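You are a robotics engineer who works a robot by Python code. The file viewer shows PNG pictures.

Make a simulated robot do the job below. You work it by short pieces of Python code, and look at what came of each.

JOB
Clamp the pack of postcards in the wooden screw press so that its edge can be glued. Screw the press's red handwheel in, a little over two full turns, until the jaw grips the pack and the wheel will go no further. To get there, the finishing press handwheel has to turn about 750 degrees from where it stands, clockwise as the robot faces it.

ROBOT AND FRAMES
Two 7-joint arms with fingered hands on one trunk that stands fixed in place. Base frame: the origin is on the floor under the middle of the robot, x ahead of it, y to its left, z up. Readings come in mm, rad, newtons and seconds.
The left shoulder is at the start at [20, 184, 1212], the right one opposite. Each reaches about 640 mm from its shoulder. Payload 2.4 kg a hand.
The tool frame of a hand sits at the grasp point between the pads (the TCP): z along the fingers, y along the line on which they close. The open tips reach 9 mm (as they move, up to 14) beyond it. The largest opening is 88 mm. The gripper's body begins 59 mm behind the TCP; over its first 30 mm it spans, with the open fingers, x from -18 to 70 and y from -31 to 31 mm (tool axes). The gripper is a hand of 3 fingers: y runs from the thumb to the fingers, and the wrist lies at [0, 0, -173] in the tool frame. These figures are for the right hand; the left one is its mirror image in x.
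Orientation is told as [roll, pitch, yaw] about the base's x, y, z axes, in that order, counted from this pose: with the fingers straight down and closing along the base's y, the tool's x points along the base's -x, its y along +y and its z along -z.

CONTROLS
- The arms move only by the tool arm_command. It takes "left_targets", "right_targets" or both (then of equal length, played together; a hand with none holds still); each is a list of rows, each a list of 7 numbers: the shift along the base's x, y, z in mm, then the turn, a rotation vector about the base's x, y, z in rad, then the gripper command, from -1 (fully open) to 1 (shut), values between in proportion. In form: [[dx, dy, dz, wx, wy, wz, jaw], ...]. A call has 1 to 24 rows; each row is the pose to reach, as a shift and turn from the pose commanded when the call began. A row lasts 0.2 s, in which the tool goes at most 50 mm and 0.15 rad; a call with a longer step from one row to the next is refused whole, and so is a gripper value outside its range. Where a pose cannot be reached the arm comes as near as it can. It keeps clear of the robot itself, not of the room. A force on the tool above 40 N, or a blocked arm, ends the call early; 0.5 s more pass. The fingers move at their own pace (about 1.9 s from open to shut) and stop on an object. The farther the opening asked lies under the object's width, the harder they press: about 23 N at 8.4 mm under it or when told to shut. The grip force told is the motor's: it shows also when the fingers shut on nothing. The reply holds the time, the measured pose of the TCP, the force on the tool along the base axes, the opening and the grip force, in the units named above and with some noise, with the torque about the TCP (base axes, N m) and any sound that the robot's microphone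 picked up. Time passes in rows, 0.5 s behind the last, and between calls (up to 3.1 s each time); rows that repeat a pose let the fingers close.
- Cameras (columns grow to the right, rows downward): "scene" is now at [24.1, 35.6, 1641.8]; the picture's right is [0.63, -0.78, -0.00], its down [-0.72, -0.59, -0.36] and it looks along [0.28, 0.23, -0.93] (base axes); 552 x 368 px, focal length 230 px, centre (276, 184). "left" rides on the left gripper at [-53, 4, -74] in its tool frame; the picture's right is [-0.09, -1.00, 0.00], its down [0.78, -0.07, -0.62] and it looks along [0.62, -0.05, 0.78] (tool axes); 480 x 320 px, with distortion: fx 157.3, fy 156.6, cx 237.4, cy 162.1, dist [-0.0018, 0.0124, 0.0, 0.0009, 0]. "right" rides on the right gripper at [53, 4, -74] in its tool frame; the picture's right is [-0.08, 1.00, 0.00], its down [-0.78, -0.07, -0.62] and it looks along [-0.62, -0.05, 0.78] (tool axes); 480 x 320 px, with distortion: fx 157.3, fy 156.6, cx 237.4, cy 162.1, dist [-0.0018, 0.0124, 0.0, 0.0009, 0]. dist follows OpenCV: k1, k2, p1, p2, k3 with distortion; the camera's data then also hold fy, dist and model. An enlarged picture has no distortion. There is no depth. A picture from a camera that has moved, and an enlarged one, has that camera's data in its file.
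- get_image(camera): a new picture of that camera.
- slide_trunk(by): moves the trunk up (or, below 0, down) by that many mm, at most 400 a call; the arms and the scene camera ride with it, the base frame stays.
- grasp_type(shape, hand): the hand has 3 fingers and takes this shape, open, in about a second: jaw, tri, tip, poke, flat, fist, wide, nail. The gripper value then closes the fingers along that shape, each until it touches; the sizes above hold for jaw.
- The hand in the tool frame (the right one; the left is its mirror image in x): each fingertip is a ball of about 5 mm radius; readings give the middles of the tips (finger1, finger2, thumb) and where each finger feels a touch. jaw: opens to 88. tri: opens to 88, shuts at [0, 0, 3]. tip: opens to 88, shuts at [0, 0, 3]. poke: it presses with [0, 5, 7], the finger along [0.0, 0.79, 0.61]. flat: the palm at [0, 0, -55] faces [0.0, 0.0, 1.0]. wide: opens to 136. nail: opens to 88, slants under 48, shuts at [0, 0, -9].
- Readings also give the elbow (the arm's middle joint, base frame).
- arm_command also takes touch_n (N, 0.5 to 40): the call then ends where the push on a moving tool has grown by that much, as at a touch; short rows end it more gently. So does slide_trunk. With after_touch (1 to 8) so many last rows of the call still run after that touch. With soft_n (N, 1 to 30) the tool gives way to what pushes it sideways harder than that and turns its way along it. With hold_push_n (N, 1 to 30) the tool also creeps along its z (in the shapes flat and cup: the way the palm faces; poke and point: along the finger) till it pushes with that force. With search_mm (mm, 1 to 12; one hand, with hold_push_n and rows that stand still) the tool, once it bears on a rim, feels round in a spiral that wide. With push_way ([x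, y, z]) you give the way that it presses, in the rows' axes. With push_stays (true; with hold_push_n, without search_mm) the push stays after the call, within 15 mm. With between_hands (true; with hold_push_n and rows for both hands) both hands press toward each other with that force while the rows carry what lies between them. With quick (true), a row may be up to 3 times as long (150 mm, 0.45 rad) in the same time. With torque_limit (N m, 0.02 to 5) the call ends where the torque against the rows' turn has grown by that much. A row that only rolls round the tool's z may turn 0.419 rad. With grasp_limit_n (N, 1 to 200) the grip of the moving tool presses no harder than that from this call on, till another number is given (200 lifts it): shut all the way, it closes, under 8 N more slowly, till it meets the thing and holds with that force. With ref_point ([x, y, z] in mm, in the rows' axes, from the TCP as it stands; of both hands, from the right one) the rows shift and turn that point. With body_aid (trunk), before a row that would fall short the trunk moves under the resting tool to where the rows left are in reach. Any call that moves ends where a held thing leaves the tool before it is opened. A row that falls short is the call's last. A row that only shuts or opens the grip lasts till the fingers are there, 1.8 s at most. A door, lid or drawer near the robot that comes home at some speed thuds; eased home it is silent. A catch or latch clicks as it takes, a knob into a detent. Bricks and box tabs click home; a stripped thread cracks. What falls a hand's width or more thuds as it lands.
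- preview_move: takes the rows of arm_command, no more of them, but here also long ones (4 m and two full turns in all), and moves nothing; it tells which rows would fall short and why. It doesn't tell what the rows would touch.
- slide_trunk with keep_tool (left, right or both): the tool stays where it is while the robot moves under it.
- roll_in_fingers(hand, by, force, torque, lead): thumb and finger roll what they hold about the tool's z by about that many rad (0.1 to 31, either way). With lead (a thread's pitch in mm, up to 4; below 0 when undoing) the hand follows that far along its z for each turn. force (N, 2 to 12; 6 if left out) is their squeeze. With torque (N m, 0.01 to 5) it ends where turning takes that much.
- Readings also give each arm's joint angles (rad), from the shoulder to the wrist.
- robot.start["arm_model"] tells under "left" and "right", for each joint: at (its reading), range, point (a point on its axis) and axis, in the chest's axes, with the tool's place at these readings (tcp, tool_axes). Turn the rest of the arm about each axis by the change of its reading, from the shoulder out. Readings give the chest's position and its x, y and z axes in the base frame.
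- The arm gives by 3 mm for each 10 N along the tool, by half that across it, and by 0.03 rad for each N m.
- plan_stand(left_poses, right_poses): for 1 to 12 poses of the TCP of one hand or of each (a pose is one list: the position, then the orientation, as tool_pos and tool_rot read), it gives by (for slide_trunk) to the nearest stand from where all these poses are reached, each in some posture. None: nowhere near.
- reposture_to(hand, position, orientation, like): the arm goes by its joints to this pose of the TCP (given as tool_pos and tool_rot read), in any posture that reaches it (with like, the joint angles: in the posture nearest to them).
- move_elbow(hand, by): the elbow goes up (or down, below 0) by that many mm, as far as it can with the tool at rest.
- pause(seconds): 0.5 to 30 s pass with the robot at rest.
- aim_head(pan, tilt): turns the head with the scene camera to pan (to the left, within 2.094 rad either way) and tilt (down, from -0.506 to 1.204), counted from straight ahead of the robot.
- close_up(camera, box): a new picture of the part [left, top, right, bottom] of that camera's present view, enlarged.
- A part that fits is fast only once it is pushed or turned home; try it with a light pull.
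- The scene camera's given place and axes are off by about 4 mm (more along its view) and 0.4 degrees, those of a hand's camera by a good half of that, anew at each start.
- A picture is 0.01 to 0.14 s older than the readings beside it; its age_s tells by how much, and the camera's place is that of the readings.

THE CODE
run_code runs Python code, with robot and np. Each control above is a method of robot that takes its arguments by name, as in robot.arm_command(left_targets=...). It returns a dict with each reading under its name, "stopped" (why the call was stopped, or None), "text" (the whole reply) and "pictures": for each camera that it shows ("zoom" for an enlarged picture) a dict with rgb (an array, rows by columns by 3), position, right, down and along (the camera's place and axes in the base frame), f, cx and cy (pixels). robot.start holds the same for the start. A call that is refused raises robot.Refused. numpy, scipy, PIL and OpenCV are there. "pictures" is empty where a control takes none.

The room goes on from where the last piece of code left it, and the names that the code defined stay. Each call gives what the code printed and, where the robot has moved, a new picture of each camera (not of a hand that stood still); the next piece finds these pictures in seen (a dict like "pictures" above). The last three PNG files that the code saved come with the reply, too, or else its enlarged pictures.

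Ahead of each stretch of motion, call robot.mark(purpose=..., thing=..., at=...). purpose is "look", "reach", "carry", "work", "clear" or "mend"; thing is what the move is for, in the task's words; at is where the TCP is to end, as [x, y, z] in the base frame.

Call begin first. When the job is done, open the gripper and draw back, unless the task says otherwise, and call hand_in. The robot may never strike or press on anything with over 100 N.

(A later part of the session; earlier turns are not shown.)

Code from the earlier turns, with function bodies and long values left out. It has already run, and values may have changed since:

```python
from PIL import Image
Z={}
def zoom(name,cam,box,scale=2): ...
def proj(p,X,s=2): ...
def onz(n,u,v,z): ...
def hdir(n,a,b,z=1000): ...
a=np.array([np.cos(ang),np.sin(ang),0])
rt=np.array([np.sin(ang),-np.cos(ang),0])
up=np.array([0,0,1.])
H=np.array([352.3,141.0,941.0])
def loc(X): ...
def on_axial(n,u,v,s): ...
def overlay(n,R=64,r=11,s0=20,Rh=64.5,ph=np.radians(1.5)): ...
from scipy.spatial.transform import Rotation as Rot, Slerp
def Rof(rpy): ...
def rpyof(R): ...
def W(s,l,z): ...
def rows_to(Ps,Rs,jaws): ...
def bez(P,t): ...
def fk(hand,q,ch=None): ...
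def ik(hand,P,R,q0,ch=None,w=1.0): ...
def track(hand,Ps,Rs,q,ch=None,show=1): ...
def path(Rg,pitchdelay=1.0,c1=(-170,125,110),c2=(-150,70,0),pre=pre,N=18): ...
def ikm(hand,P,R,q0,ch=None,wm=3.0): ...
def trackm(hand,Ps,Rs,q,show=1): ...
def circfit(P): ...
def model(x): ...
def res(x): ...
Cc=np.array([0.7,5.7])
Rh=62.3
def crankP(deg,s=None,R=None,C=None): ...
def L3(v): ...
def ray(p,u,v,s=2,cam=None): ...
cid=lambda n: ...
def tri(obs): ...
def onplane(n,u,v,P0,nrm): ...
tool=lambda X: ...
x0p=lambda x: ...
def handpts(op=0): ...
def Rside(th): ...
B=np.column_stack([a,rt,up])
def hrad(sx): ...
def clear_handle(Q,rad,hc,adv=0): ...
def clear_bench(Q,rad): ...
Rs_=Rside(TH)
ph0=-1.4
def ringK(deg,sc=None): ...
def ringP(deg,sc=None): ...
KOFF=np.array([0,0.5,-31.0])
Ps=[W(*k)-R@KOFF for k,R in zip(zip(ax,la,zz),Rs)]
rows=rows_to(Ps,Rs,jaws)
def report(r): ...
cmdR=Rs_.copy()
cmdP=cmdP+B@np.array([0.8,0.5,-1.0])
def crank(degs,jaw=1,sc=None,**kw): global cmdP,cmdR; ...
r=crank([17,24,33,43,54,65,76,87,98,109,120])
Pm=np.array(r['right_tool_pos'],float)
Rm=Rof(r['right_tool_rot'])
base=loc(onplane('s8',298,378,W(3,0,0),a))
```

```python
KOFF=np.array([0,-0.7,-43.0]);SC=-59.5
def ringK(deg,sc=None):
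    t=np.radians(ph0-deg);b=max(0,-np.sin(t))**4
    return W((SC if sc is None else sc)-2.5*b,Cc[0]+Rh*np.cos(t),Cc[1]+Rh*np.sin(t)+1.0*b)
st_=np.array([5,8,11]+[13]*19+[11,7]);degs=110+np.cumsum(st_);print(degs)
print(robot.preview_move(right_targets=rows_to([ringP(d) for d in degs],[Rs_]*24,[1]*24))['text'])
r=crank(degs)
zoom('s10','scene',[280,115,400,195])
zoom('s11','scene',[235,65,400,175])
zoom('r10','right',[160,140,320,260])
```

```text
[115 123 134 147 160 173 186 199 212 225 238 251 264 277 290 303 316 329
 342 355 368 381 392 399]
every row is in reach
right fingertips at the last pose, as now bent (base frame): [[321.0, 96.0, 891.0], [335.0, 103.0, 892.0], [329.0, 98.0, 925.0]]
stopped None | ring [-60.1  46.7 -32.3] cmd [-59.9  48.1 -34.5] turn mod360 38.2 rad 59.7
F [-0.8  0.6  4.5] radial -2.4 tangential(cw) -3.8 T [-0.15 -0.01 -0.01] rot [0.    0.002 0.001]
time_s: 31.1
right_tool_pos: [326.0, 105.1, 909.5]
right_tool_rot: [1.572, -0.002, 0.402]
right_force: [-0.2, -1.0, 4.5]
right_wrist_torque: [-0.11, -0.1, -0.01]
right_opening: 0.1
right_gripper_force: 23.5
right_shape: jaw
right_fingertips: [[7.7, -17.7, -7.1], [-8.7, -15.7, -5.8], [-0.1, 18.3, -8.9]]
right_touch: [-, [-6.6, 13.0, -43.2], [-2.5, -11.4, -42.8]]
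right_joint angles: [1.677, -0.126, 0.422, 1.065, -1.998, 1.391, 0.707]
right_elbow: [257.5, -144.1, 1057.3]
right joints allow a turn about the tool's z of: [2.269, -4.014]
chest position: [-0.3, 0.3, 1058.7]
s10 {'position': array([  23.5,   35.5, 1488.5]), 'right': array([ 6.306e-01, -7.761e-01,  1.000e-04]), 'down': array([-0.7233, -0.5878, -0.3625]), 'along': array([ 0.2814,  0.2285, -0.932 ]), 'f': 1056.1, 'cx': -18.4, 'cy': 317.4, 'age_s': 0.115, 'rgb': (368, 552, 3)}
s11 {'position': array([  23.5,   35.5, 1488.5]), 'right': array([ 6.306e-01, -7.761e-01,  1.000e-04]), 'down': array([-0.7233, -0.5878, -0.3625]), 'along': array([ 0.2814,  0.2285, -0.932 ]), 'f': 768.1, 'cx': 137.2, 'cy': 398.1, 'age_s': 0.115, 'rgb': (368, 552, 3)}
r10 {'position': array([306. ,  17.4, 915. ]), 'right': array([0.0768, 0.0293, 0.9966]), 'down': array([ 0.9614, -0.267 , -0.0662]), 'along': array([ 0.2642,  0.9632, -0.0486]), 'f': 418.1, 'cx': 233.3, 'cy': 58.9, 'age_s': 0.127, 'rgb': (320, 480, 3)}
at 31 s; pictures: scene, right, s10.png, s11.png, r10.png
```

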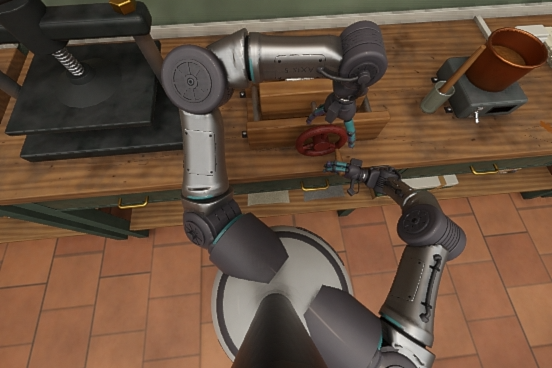

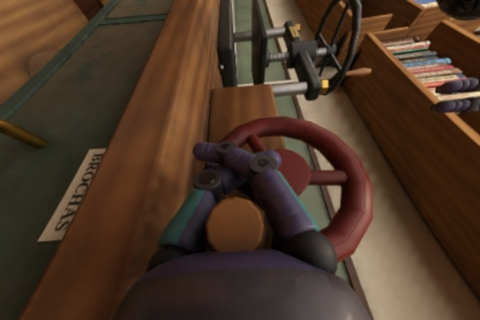

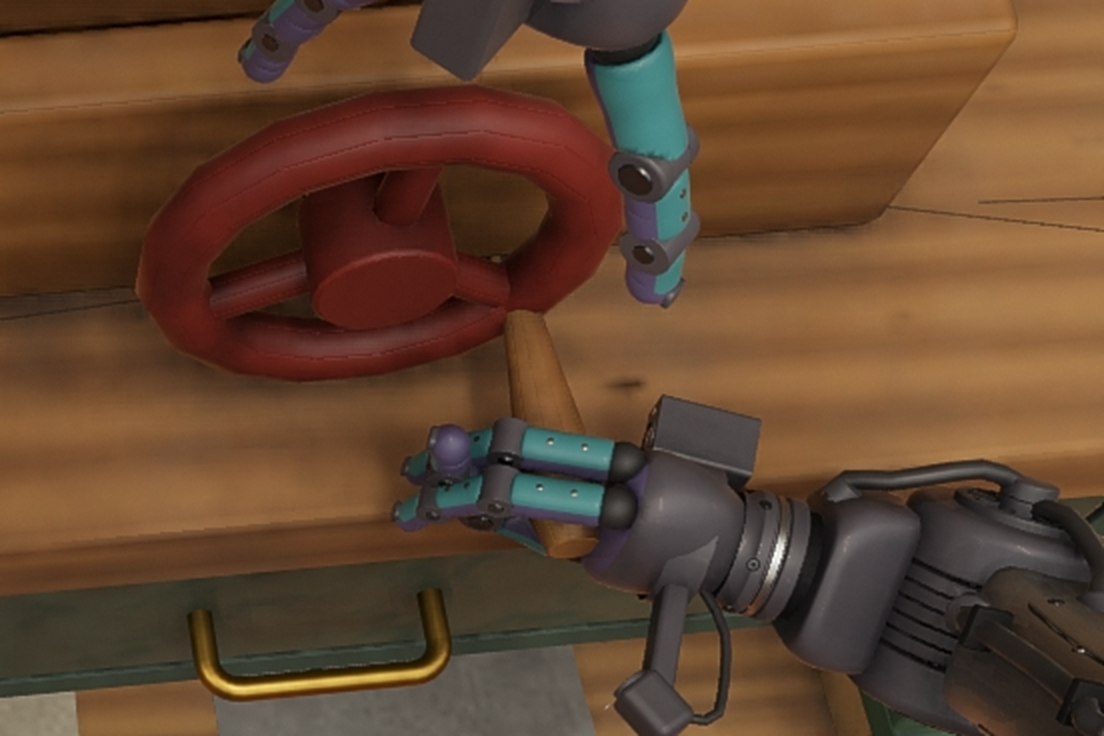

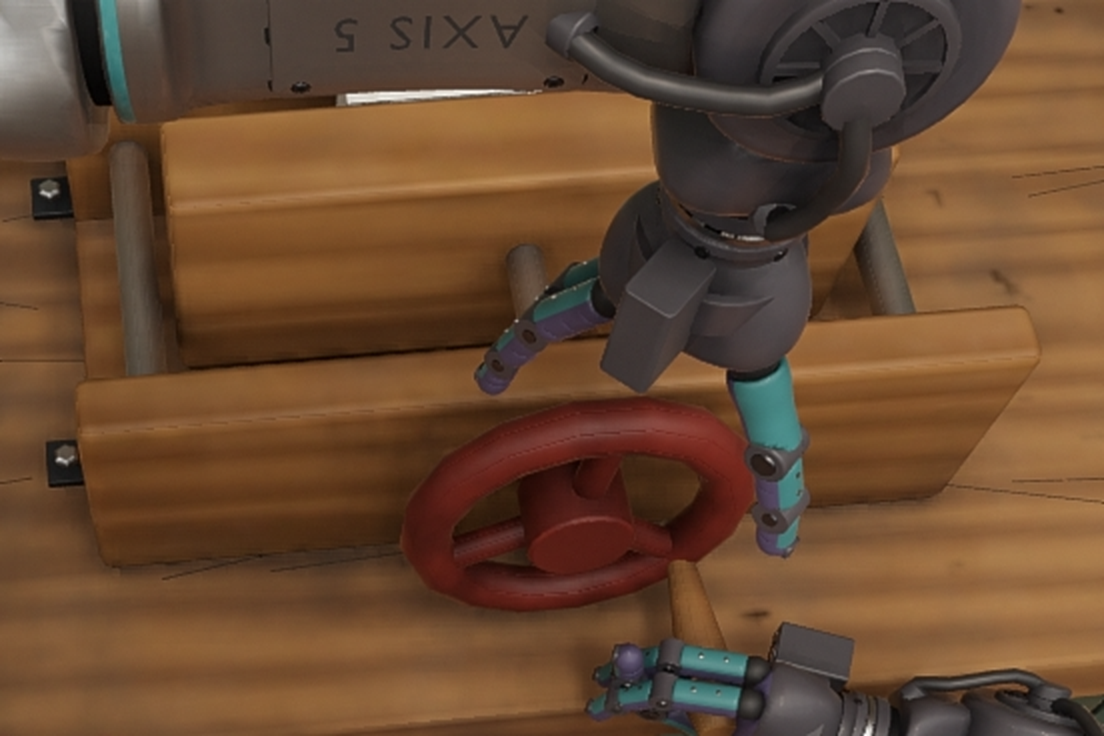

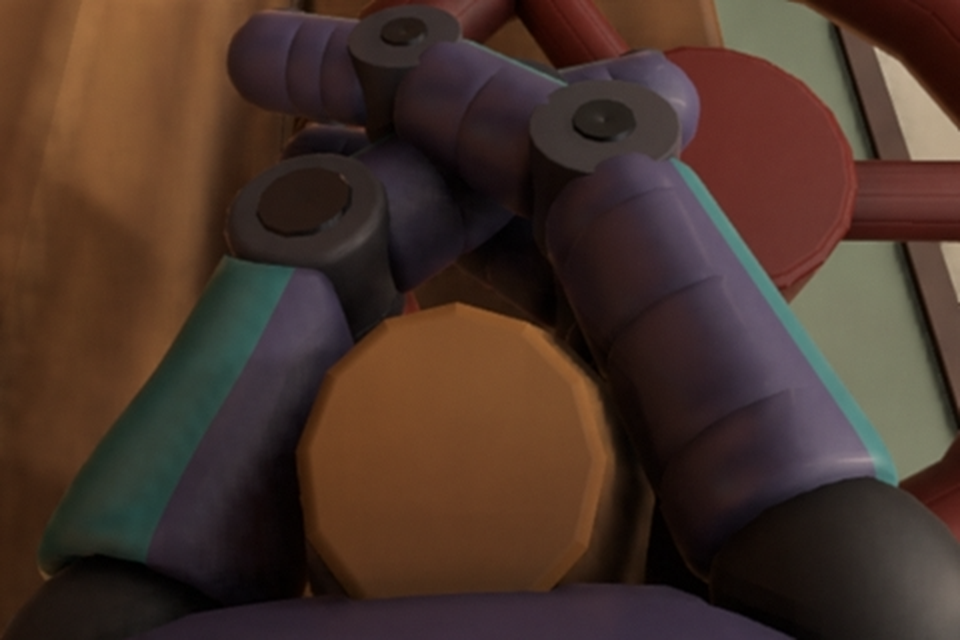

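```python
st_=np.array([6,11]+[13.6]*20+[11,7]);degs=399+np.cumsum(st_);print(degs[-1])
r=crank(degs)
zoom('s12','scene',[235,65,400,175])
zoom('s13','scene',[280,115,400,195])
```

```text
706.0
stopped None | ring [-61.   54.8  20.3] cmd [-59.5  61.5  19.3] turn mod360 343.5 rad 56.0
F [-4.2 -7.4  3.9] radial -6.1 tangential(cw) -5.7 T [ 0.04 -0.03 -0.3 ] rot [ 0.005  0.002 -0.005]
time_s: 36.3
right_tool_pos: [331.3, 98.8, 962.2]
right_tool_rot: [1.576, 0.0, 0.396]
right_force: [-8.2, 2.2, 3.9]
right_wrist_torque: [0.01, 0.05, -0.3]
right_opening: 0.1
right_gripper_force: 22.4
right_shape: jaw
right_fingertips: [[7.7, -17.7, -7.1], [-8.5, -17.1, -6.0], [0.1, 18.1, -7.8]]
right_touch: [[6.1, 11.3, -44.9], [-6.1, 12.9, -40.5], [-2.7, -12.4, -42.5]]
right_joint angles: [1.829, -0.058, 0.487, 1.169, -2.023, 1.374, 0.784]
right_elbow: [256.3, -157.9, 1099.1]
right joints allow a turn about the tool's z of: [2.269, -4.189]
chest position: [-0.1, 1.1, 1061.9]
s12 {'position': array([  22.5,   36.1, 1491.4]), 'right': array([ 0.6307, -0.7761,  0.0009]), 'down': array([-0.723 , -0.5879, -0.3628]), 'along': array([ 0.282 ,  0.2281, -0.9319]), 'f': 768.1, 'cx': 137.2, 'cy': 398.1, 'age_s': 0.123, 'rgb': (368, 552, 3)}
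s13 {'position': array([  22.5,   36.1, 1491.4]), 'right': array([ 0.6307, -0.7761,  0.0009]), 'down': array([-0.723 , -0.5879, -0.3628]), 'along': array([ 0.282 ,  0.2281, -0.9319]), 'f': 1056.1, 'cx': -18.4, 'cy': 317.4, 'age_s': 0.123, 'rgb': (368, 552, 3)}
at 36 s; pictures: scene, right, s12.png, s13.png
```

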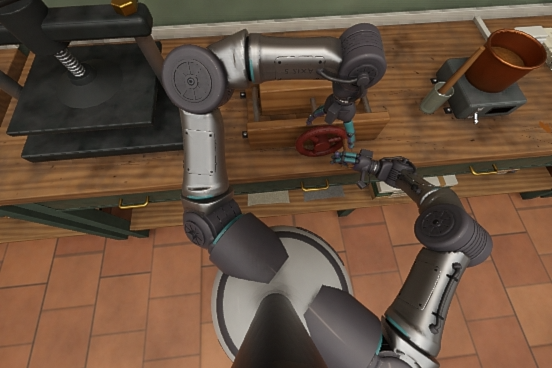

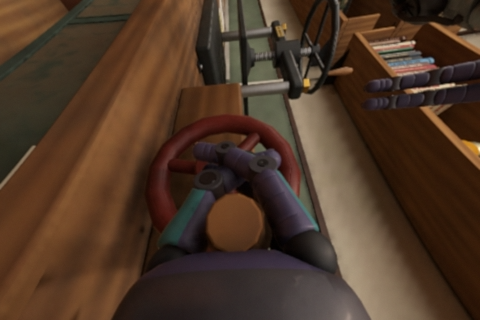

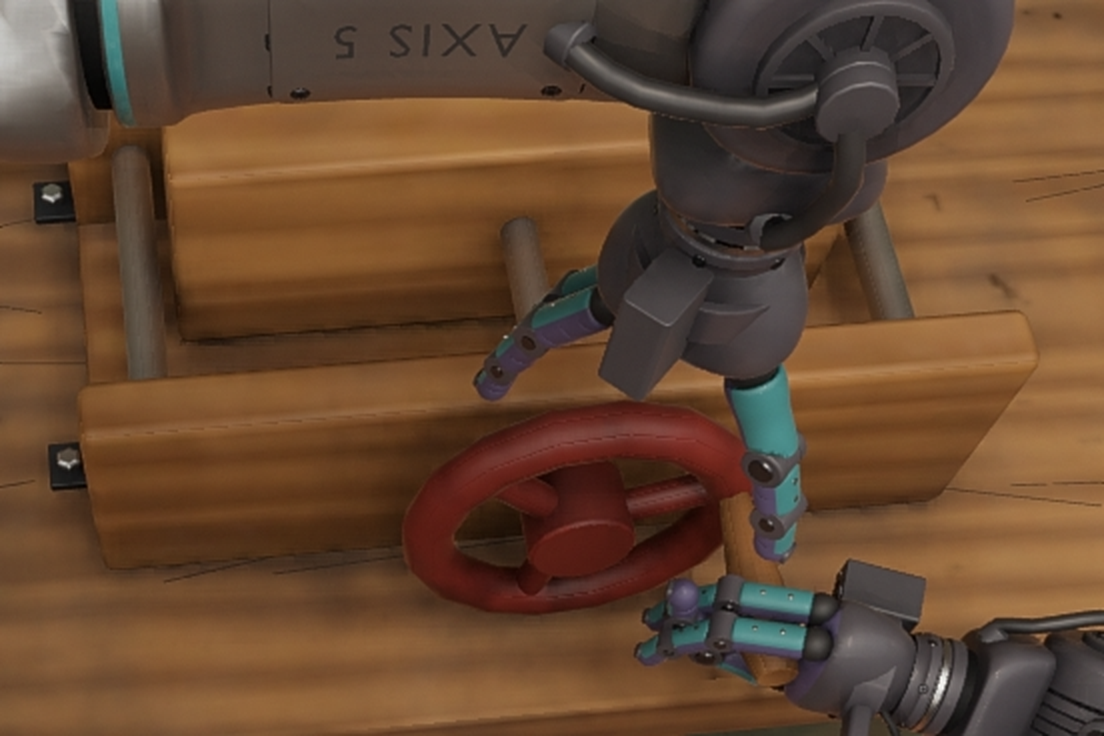

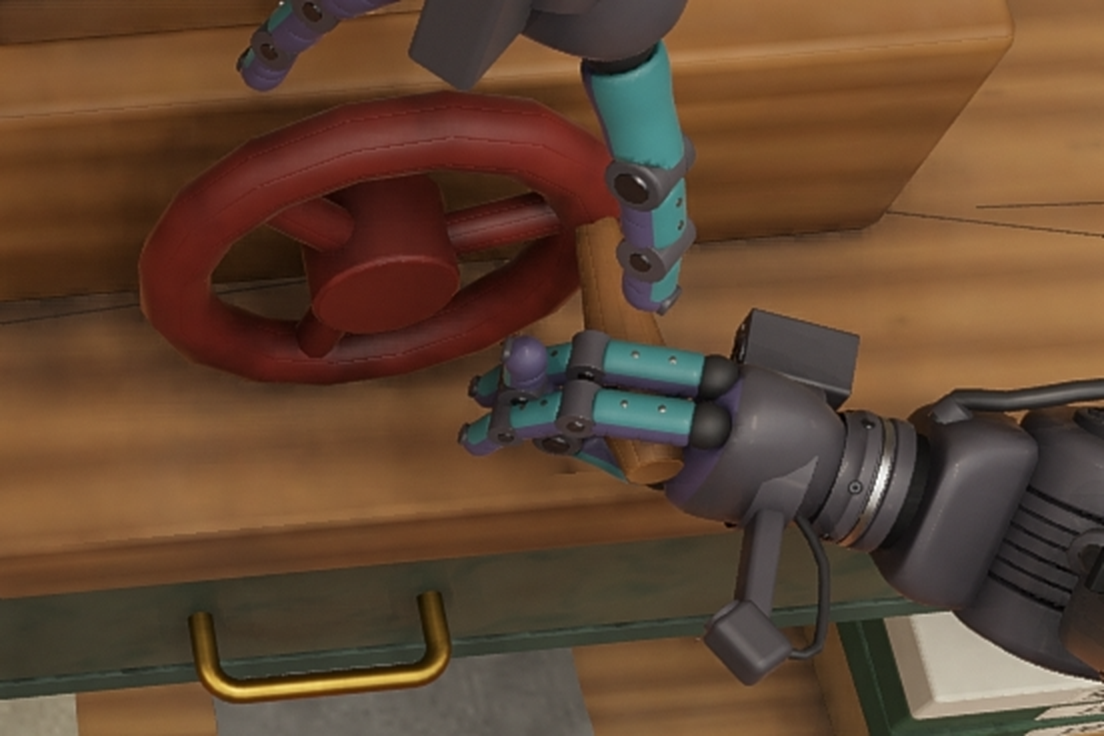

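```python
def handle_in_hand(r,name,u,v):
    Pm=np.array(r['right_tool_pos'],float);Rm=Rof(r['right_tool_rot'])
    tip=onplane(name,u,v,W(-77,0,0),a);p=loc(tip)
    print('tip',p,'turn',round((ph0-np.degrees(np.arctan2(p[2]-Cc[1],p[1]-Cc[0])))%360,1),'rad',np.hypot(*(p[1:]-Cc)).round(1))
handle_in_hand(r,'s13',657,470)
cmdP=cmdP+rt*1.5   # the rows take the small outward pull off the handle
st_=np.array([4,6,6,5,4,3]+[1.7]*18);degs=706+np.cumsum(st_);print(degs)
r=crank(degs,touch_n=17)
zoom('s14','scene',[280,115,400,195])
zoom('s15','scene',[235,65,400,175])
```

```text
tip [-77.   61.2  23.9] turn 341.9 rad 63.2
[710.  716.  722.  727.  731.  734.  735.7 737.4 739.1 740.8 742.5 744.2
 745.9 747.6 749.3 751.  752.7 754.4 756.1 757.8 759.5 761.2 762.9 764.6]
stopped stopped in row 23 (right hand): the force on the tool changed by as much as was asked; the commanded pose now lies on the row's line, as far along as the tool got | ring [-60.1  48.6 -29.7] cmd [-60.2  44.  -38.8] turn mod360 35.1 rad 59.6
F [-1.1  1.4  0.7] radial 0.7 tangential(cw) -1.4 T [-0.04 -0.02  0.01] rot [-0.006  0.004  0.004]
time_s: 41.6
right_tool_pos: [327.2, 103.7, 911.8]
right_tool_rot: [1.567, -0.006, 0.405]
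right_force: [0.2, -1.8, 0.7]
right_wrist_torque: [-0.04, -0.01, 0.01]
right_opening: 0.1
right_gripper_force: 22.7
right_shape: jaw
right_fingertips: [[7.7, -17.7, -7.1], [-8.4, -16.5, -4.8], [-0.2, 19.2, -8.8]]
right_touch: [-, [-7.3, 13.4, -44.0], [-2.0, -11.3, -43.0]]
right_joint angles: [1.677, -0.093, 0.48, 1.073, -2.063, 1.358, 0.724]
right_elbow: [260.3, -149.3, 1059.3]
right joints allow a turn about the tool's z of: [2.269, -4.014]
chest position: [0.0, -0.1, 1058.5]
stopped in row 23 (right hand): the force on the tool changed by as much as was asked; the commanded pose now lies on the row's line, as far along as the tool got
s14 {'position': array([  24. ,   35.4, 1488. ]), 'right': array([ 6.308e-01, -7.759e-01, -3.000e-04]), 'down': array([-0.7233, -0.5879, -0.3623]), 'along': array([ 0.281 ,  0.2287, -0.9321]), 'f': 1056.1, 'cx': -18.4, 'cy': 317.4, 'age_s': 0.121, 'rgb': (368, 552, 3)}
s15 {'position': array([  24. ,   35.4, 1488. ]), 'right': array([ 6.308e-01, -7.759e-01, -3.000e-04]), 'down': array([-0.7233, -0.5879, -0.3623]), 'along': array([ 0.281 ,  0.2287, -0.9321]), 'f': 768.1, 'cx': 137.2, 'cy': 398.1, 'age_s': 0.121, 'rgb': (368, 552, 3)}
at 42 s; pictures: scene, right, s14.png, s15.png
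```

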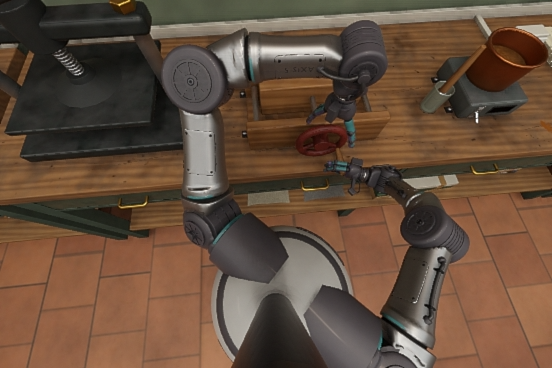

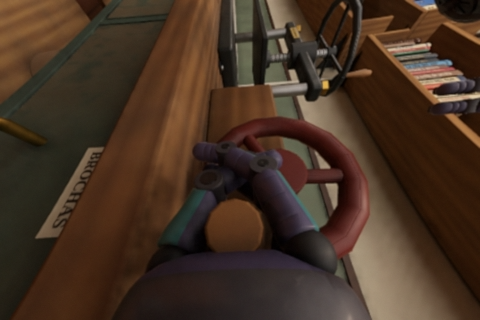

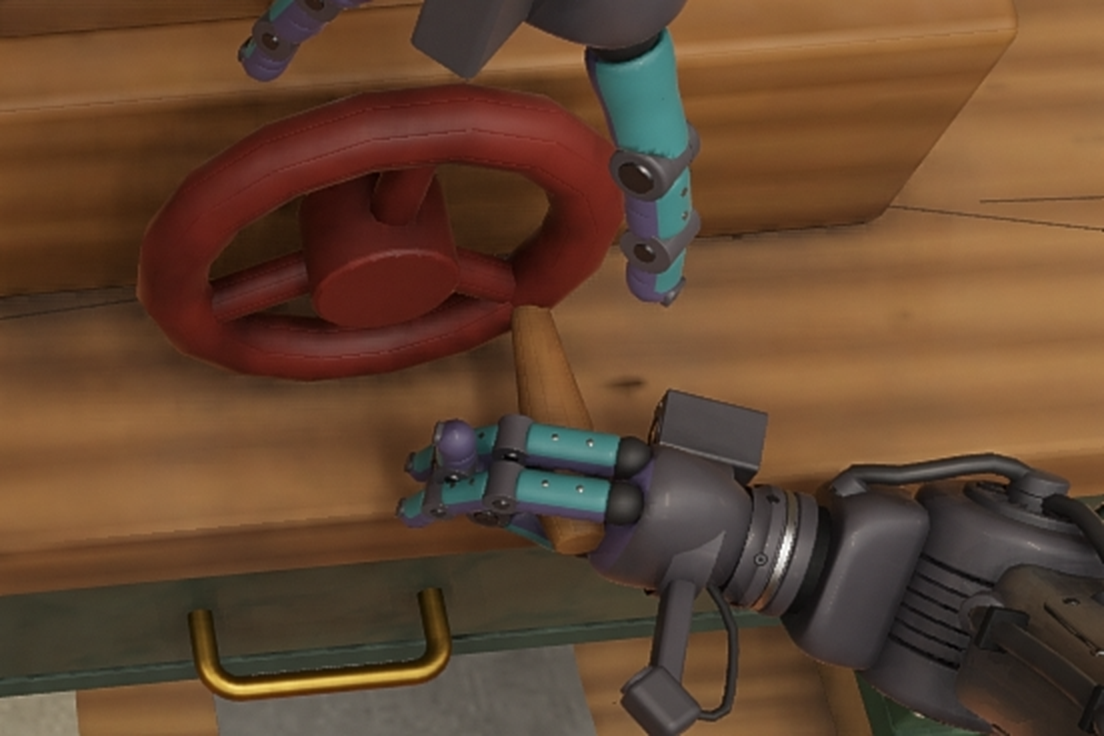

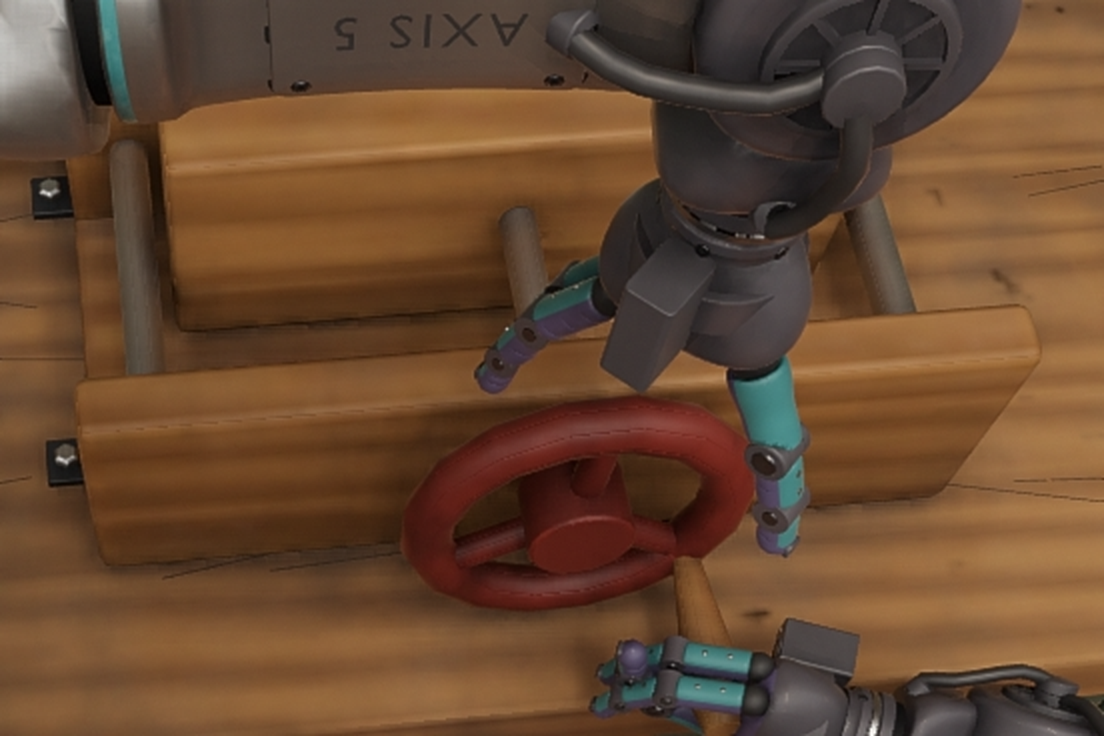

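```python
rlast=r
zoom('s16','scene',[320,140,380,180])
zoom('r11','right',[200,100,400,260])
# jaw's top front left corner, start and now; pack and cheek from the first pictures
Z['sj0']=Z['jaw0'];Z['rj0']=Z['rjaw0']
print('pack top front right corner',loc(onplane('rj0',430,537,W(0,75,0),rt)))
c,e=tri([('s2',380,128),('rj0',935,288)]);print('pack front left top',loc(c),e)
zt=c[2]
for nm,uv in {'front L':(936,288),'back L':(951,336),'front R':(428,538),'back R':(455,570)}.items(): print(nm,loc(onplane('rj0',*uv,np.array([0,0,zt]),up)))
o1=('sj0',342,352)
for lat in (-165,-160,-155): 
    print(lat,'jaw front top start',loc(onplane('sj0',342,352,W(0,lat,0),rt)),'back top start',loc(onplane('sj0',328,216,W(0,lat,0),rt)),'front top now',loc(onplane('s15',165,170,W(0,lat,0),rt)))
for z in (972,976,980,984):
    print(z,'start front',loc(onplane('sj0',600,330,np.array([0,0,z]),up)),'start back',loc(onplane('sj0',600,193,np.array([0,0,z]),up)),'r start back',loc(onplane('rj0',640,392,np.array([0,0,z]),up)),'now front',loc(onplane('s15',400,148,np.array([0,0,z]),up)))
```

```text
s16 {'position': array([  24. ,   35.4, 1488. ]), 'right': array([ 6.308e-01, -7.759e-01, -3.000e-04]), 'down': array([-0.7233, -0.5879, -0.3623]), 'along': array([ 0.281 ,  0.2287, -0.9321]), 'f': 2112.2, 'cx': -404.8, 'cy': 404.8, 'age_s': 0.121, 'rgb': (368, 552, 3)}
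r11 {'position': array([306.6,  14.8, 917. ]), 'right': array([0.0695, 0.035 , 0.9969]), 'down': array([ 0.9626, -0.2646, -0.0579]), 'along': array([ 0.2618,  0.9637, -0.0522]), 'f': 313.4, 'cx': 117.6, 'cy': 124.2, 'age_s': 0.133, 'rgb': (320, 480, 3)}
pack top front right corner [185.2  75.   51.6]
pack front left top [199.  -75.2  40.6] [2.9, 2.9]
front L [203.3 -74.5  40.6]
back L [232.5 -74.9  40.6]
front R [204.1  74.6  40.6]
back R [233.4  74.5  40.6]
-165 jaw front top start [-1068.3  -165.   1852.3] back top start [-1177.1  -165.   1891.9] front top now [-1118.9  -165.   1405.4]
-160 jaw front top start [-611.5 -160.  1161.3] back top start [-654.9 -160.  1177.1] front top now [-635.9 -160.   895. ]
-155 jaw front top start [-154.7 -155.   470.4] back top start [-132.7 -155.   462.4] front top now [-152.9 -155.   384.6]
972 start front [135.6 -77.7  31. ] start back [182.4 -72.2  31. ] r start back [196.4  -4.7  31. ] now front [183.5 -49.6  31. ]
976 start front [133.  -78.2  35. ] start back [179.4 -72.7  35. ] r start back [189.9  -3.1  35. ] now front [179.7 -50.4  35. ]
980 start front [130.3 -78.6  39. ] start back [176.5 -73.2  39. ] r start back [183.4  -1.6  39. ] now front [175.9 -51.2  39. ]
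984 start front [127.7 -79.1  43. ] start back [173.6 -73.7  43. ] r start back [176.9   0.   43. ] now front [172.1 -52.1  43. ]
at 42 s; pictures: s16.png, r11.png
```

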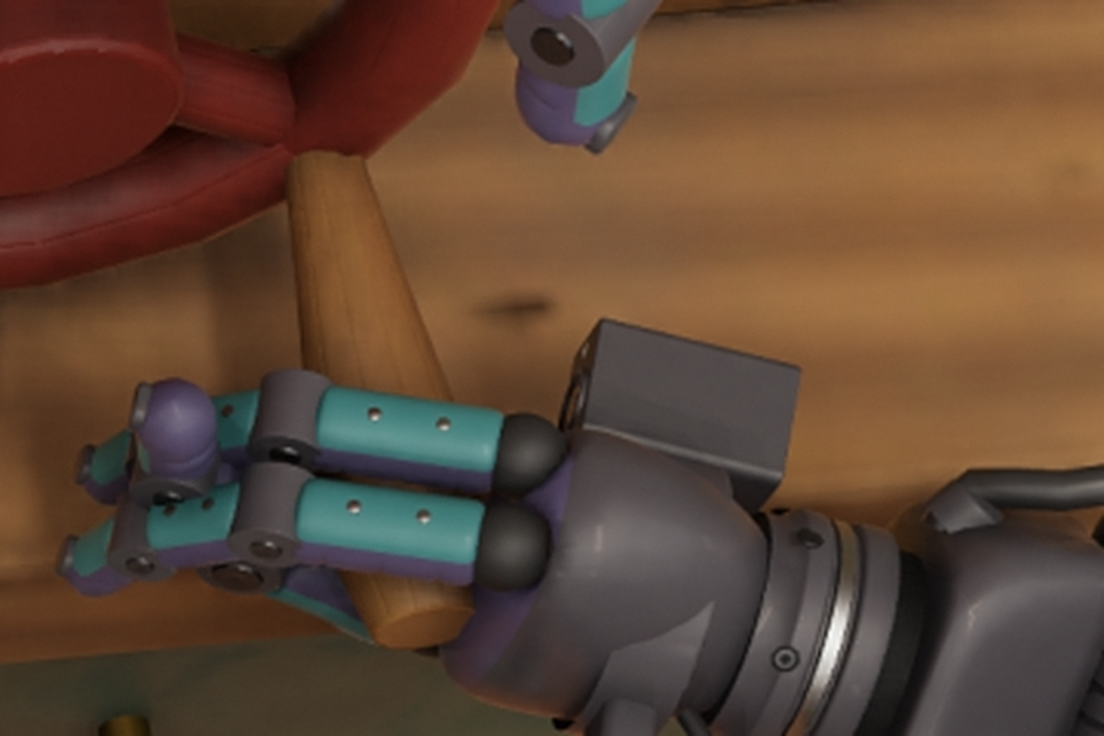

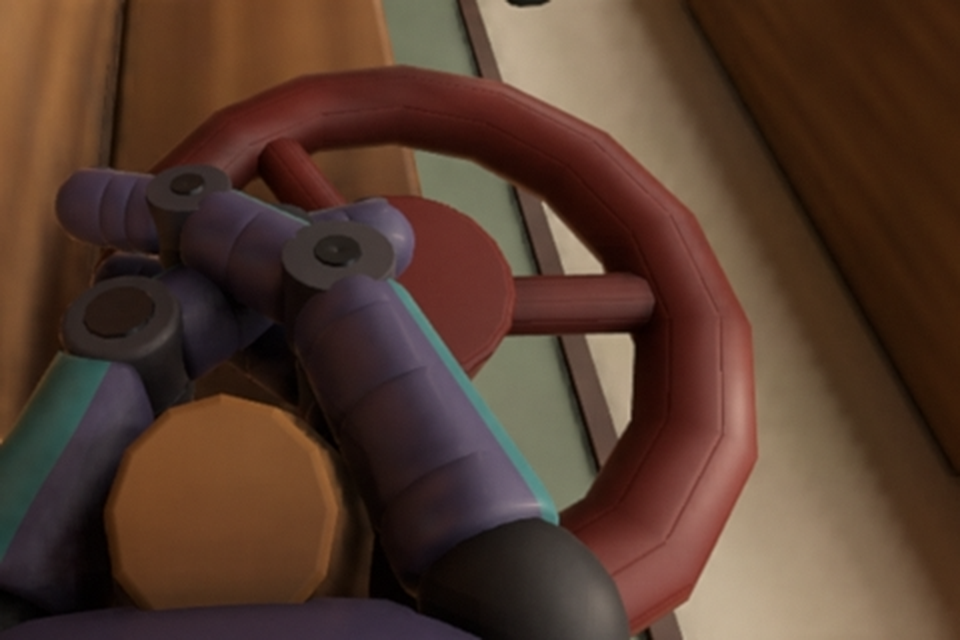

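```python
Z['sl0']=Z['s_low0']
Image.fromarray(Z['sl0']['rgb']).resize((1104,736),Image.LANCZOS).save('sl0.png')
for nm,uv in (('s16',(427,625)),): 
    p=loc(onplane(nm,*uv,W(-77,0,0),a));print('tip',p)
c,e=tri([('s16',427,625),('r11',222,515)]);p=loc(c);print('tip',p,e,'turn',720+(ph0-np.degrees(np.arctan2(p[2]-Cc[1],p[1]-Cc[0]))))
s0=loc(onplane('r11',520,305,W(11,0,0),a));s1_=loc(onplane('r11',645,301,W(11,0,0),a));print('spoke',s0,s1_,'turn',720+ph0+120-np.degrees(np.arctan2(s1_[2]-s0[2],s1_[1]-s0[1])))
s0=loc(onplane('r4',515,305,W(11,0,0),a));s1_=loc(onplane('r4',622,165,W(11,0,0),a));print('start spoke',s0,s1_,np.degrees(np.arctan2(s1_[2]-s0[2],s1_[1]-s0[1])))
c,e=tri([('sl0',347,112),('rj0',936,288)]);print('pack front left top',loc(c),e)
c,e=tri([('sl0',167,166),('sj0',329,216)]);print('jaw back left top',loc(c),e)
for z in (984,987,990): print(z,'start back',loc(onplane('sj0',600,193,np.array([0,0,z]),up))[0],loc(onplane('rj0',640,392,np.array([0,0,z]),up))[0],'start front',loc(onplane('sj0',600,330,np.array([0,0,z]),up))[0],loc(onplane('sl0',400,232,np.array([0,0,z]),up))[0],'now front',loc(onplane('s15',400,148,np.array([0,0,z]),up))[0])
```

```text
tip [-77.   53.9 -27. ]
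tip [-77.   53.1 -27.6] [1.0, 1.0] turn 751.0358026847788
spoke [11.   0.2 32.1] [11.   0.8 59.3] turn 749.8636725516583
start spoke [ 11.   -9.6 -14.4] [ 11.  -23.8 -38.8] -120.1980019165662
pack front left top [195.5 -71.6  44.9] [0.2, 0.2]
jaw back left top [ 167.2 -151.3   51.8] [0.6, 0.6]
984 start back 173.6 176.9 start front 127.7 131.0 now front 172.1
987 start back 171.4 172.0 start front 125.7 128.5 now front 169.2
990 start back 169.2 167.1 start front 123.7 125.9 now front 166.4
at 42 s; pictures: sl0.png
```

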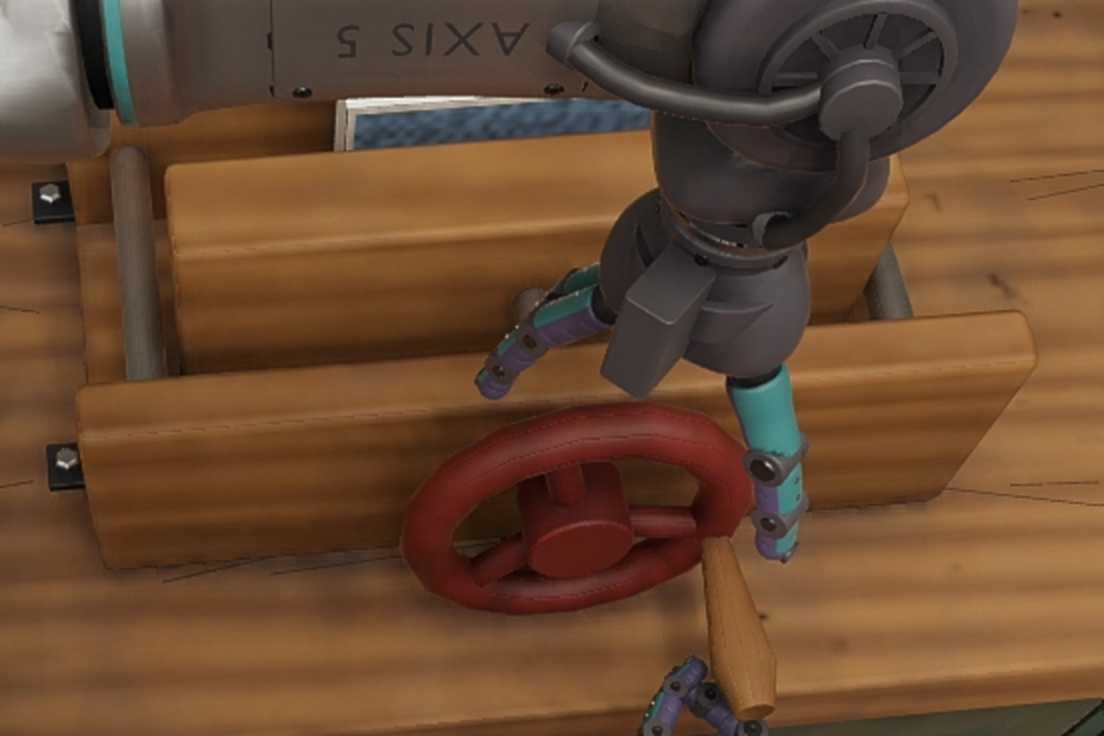

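```python
cmdP=np.array(rlast['right_tool_pos'],float);cmdR=Rof(rlast['right_tool_rot'])
back=np.array([0,4,12,24,39,55,70,82,90,94.]);ops=np.array([16,22,30,39,48,57,66,76,88,88.])
Ps=[cmdP-a*b+up*max(0,b-30)*0.3 for b in back];jaws=1-2*ops/88
for P,o in zip(Ps,ops):
    S,nf=handpts(o);Q=(B.T@((cmdR@S[:,:3].T).T+P-H).T).T
    print(loc(P),'handle %.1f bench %.1f'%(clear_handle(Q,S[:,3],(53.1,-27.6))[:nf].min(),clear_bench(Q,S[:,3]).min()))
rows=rows_to(Ps,[cmdR]*len(Ps),jaws)
pv=robot.preview_move(right_targets=rows)['text'];print(pv)
assert pv.startswith('every row')
robot.mark(purpose='clear',thing="the press's red handwheel",at=[float(x) for x in Ps[-1]])
r=robot.arm_command(right_targets=rows);cmdP=Ps[-1].copy();report(r)
zoom('s17','scene',[280,115,400,195])
```

```text
[-44.1   8.6 -29.2] handle 2.3 bench 18.4
[-48.1   8.6 -29.2] handle 3.1 bench 20.2
[-56.1   8.6 -29.2] handle 5.5 bench 25.6
[-68.1   8.6 -29.2] handle 9.0 bench 33.8
[-83.1   8.6 -26.5] handle 19.2 bench 45.8
[-99.1   8.6 -21.7] handle 34.3 bench 60.4
[-114.1    8.6  -17.2] handle 47.4 bench 74.5
[-126.1    8.6  -13.6] handle 58.1 bench 85.6
[-134.1    8.6  -11.2] handle 65.7 bench 92.5
[-138.1    8.6  -10. ] handle 68.7 bench 96.7
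every row is in reach
right fingertips at the last pose, as now bent (base frame): [[256.0, 28.0, 913.0], [270.0, 36.0, 915.0], [264.0, 30.0, 950.0]]
stopped None | ring [-153.9   47.2  -11.8] cmd [-154.1   48.6  -10.5] turn mod360 19.2 rad 49.7
F [ 0.6  0.1 -1.1] radial 0.5 tangential(cw) 1.0 T [-0.02  0.05 -0.03] rot [ 0.004 -0.001  0.002]
time_s: 45.5
right_tool_pos: [260.0, 38.3, 930.0]
right_tool_rot: [1.574, 0.002, 0.403]
right_force: [0.5, 0.3, -1.1]
right_wrist_torque: [0.02, -0.05, -0.03]
right_opening: 70.7
right_gripper_force: 0.0
right_shape: jaw
right_fingertips: [[8.4, 44.0, 4.6], [-7.4, 43.2, 4.5], [-0.2, -42.7, 3.3]]
right_joint angles: [1.93, 0.15, 0.408, 1.721, -2.073, 1.283, 0.408]
right_elbow: [252.4, -208.6, 1117.8]
right joints allow a turn about the tool's z of: [2.618, -3.84]
chest position: [0.1, 0.1, 1058.6]
s17 {'position': array([  24.1,   35.6, 1488.1]), 'right': array([ 6.307e-01, -7.761e-01, -1.000e-04]), 'down': array([-0.7234, -0.5878, -0.3622]), 'along': array([ 0.281 ,  0.2285, -0.9321]), 'f': 1056.1, 'cx': -18.4, 'cy': 317.4, 'age_s': 0.127, 'rgb': (368, 552, 3)}
at 46 s; pictures: scene, right, s17.png
```

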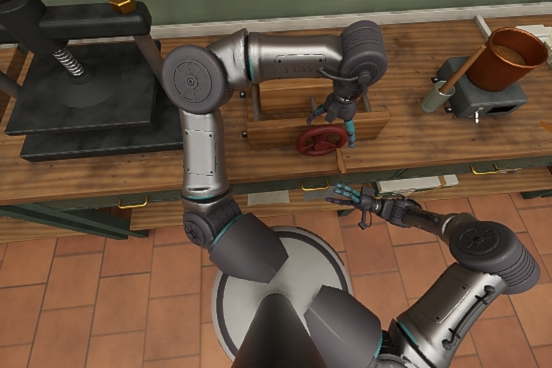

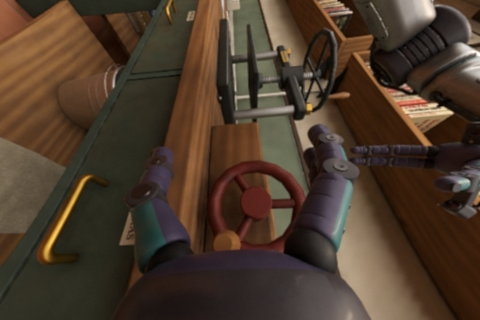

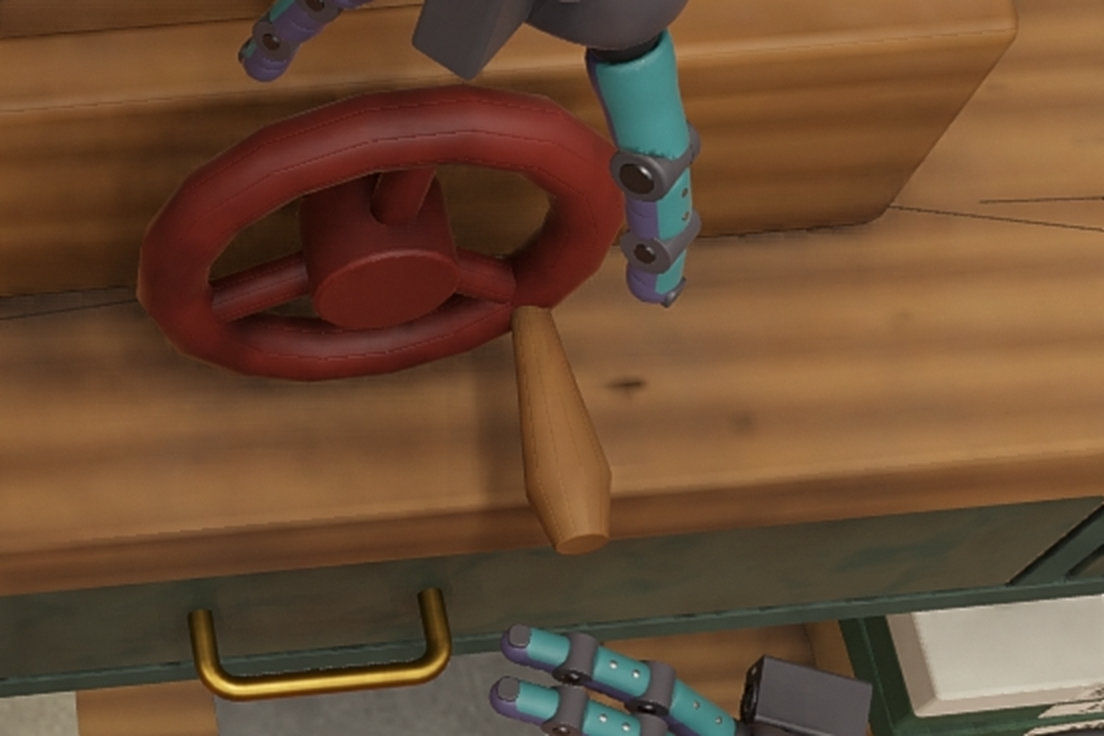

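```python
robot.mark(purpose='clear',thing="the wooden screw press",at=[float(x) for x in cmdP+up*150])
r=robot.slide_trunk(by=150);print(r['text'])
zoom('s18','scene',[235,85,375,193])
zoom('s19','scene',[262,92,332,139])
```

```text
time_s: 48.0
left_tool_pos: [304.8, 118.8, 1240.1]
left_tool_rot: [0.0, 0.001, 0.001]
left_force: [-0.1, 0.4, -0.6]
left_wrist_torque: [-0.02, 0.01, 0.02]
left_opening: 88.0
left_gripper_force: 0.0
left_shape: jaw
left_fingertips: [[-7.9, 48.7, 3.5], [7.1, 48.8, 3.8], [0.3, -50.2, 3.1]]
left_joint angles: [2.543, 0.504, 1.07, 1.609, 2.386, 1.623, -0.665]
left_elbow: [155.2, 281.8, 1383.0]
right_tool_pos: [261.2, 38.6, 1080.1]
right_tool_rot: [1.574, 0.004, 0.403]
right_force: [1.4, 0.2, -0.1]
right_wrist_torque: [0.02, 0.02, 0.0]
right_opening: 88.1
right_gripper_force: 0.0
right_shape: jaw
right_fingertips: [[8.0, 48.9, 2.7], [-8.3, 49.0, 2.3], [0.8, -49.8, 3.1]]
right_joint angles: [1.922, 0.164, 0.424, 1.723, -2.089, 1.267, 0.415]
right_elbow: [252.0, -213.6, 1265.6]
trunk travel left (down, up): [-421.0, 409.0]
chest position: [-0.3, -0.4, 1207.9]
chest axes: [[1.0, 0.0, -0.0003], [0.0, 1.0, 0.0], [0.0003, 0.0, 1.0]]
head pan, tilt: [0.682, 1.201]
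s18 {'position': array([  24.1,   35.6, 1638. ]), 'right': array([ 6.307e-01, -7.761e-01, -1.000e-04]), 'down': array([-0.7234, -0.5878, -0.3621]), 'along': array([ 0.281 ,  0.2285, -0.9321]), 'f': 782.3, 'cx': 177.2, 'cy': 337.3, 'age_s': 0.121, 'rgb': (368, 552, 3)}
s19 {'position': array([  24.1,   35.6, 1638. ]), 'right': array([ 6.307e-01, -7.761e-01, -1.000e-04]), 'down': array([-0.7234, -0.5878, -0.3621]), 'along': array([ 0.281 ,  0.2285, -0.9321]), 'f': 1797.6, 'cx': 111.6, 'cy': 720.3, 'age_s': 0.121, 'rgb': (368, 552, 3)}
at 48 s; pictures: scene, right, left, s18.png, s19.png
```

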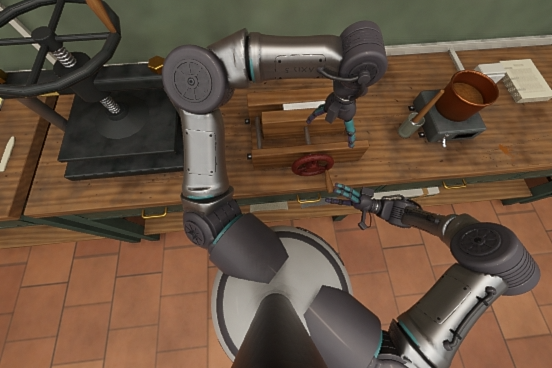

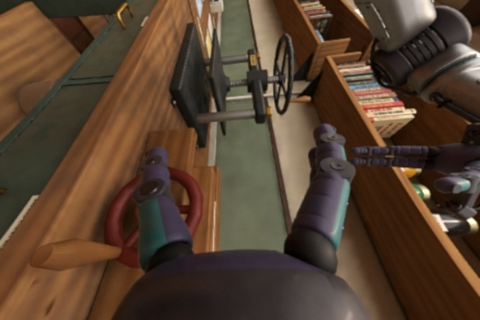

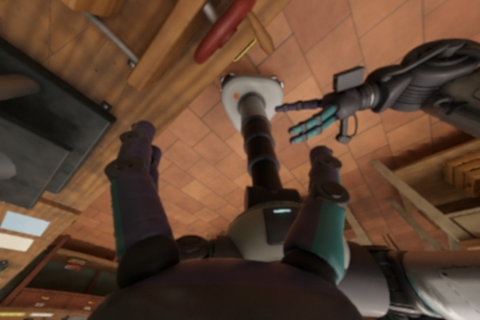

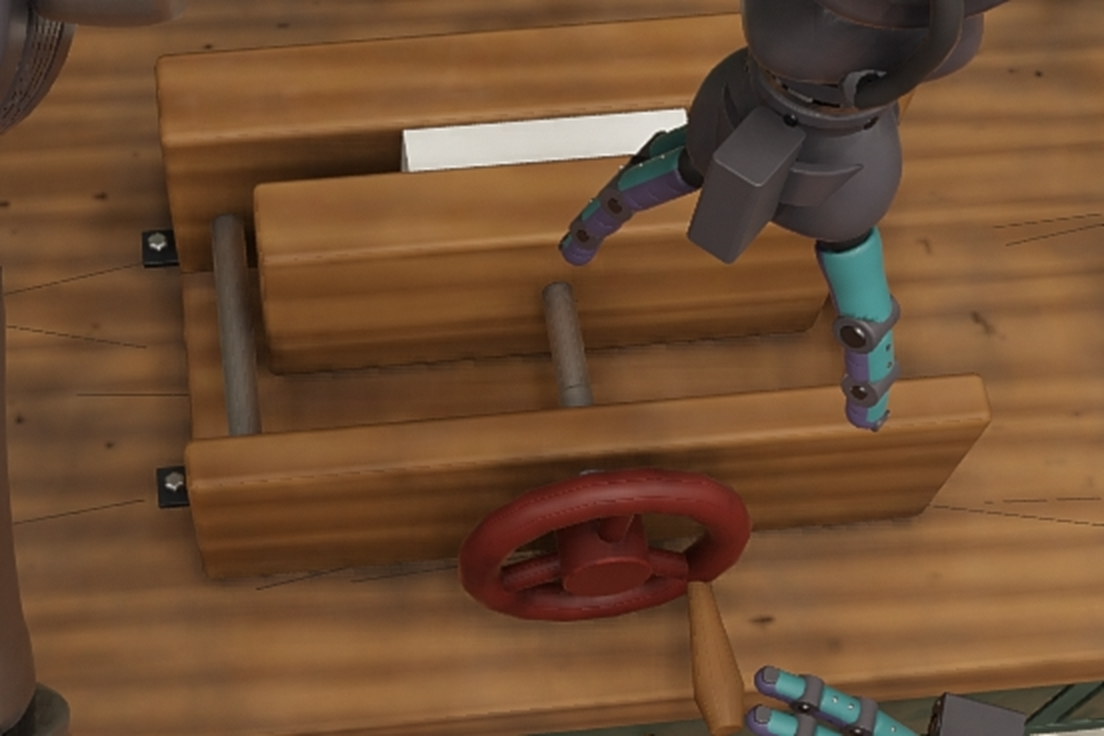

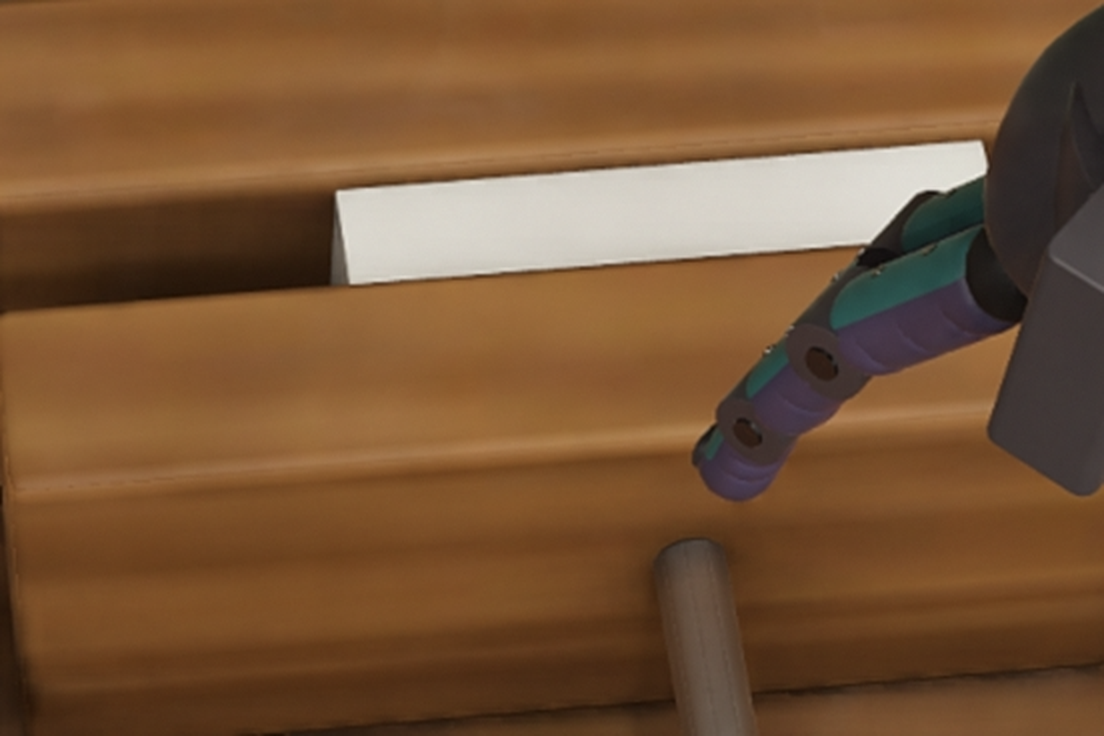

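Request:
hand_in()

```text
Handed in.
```

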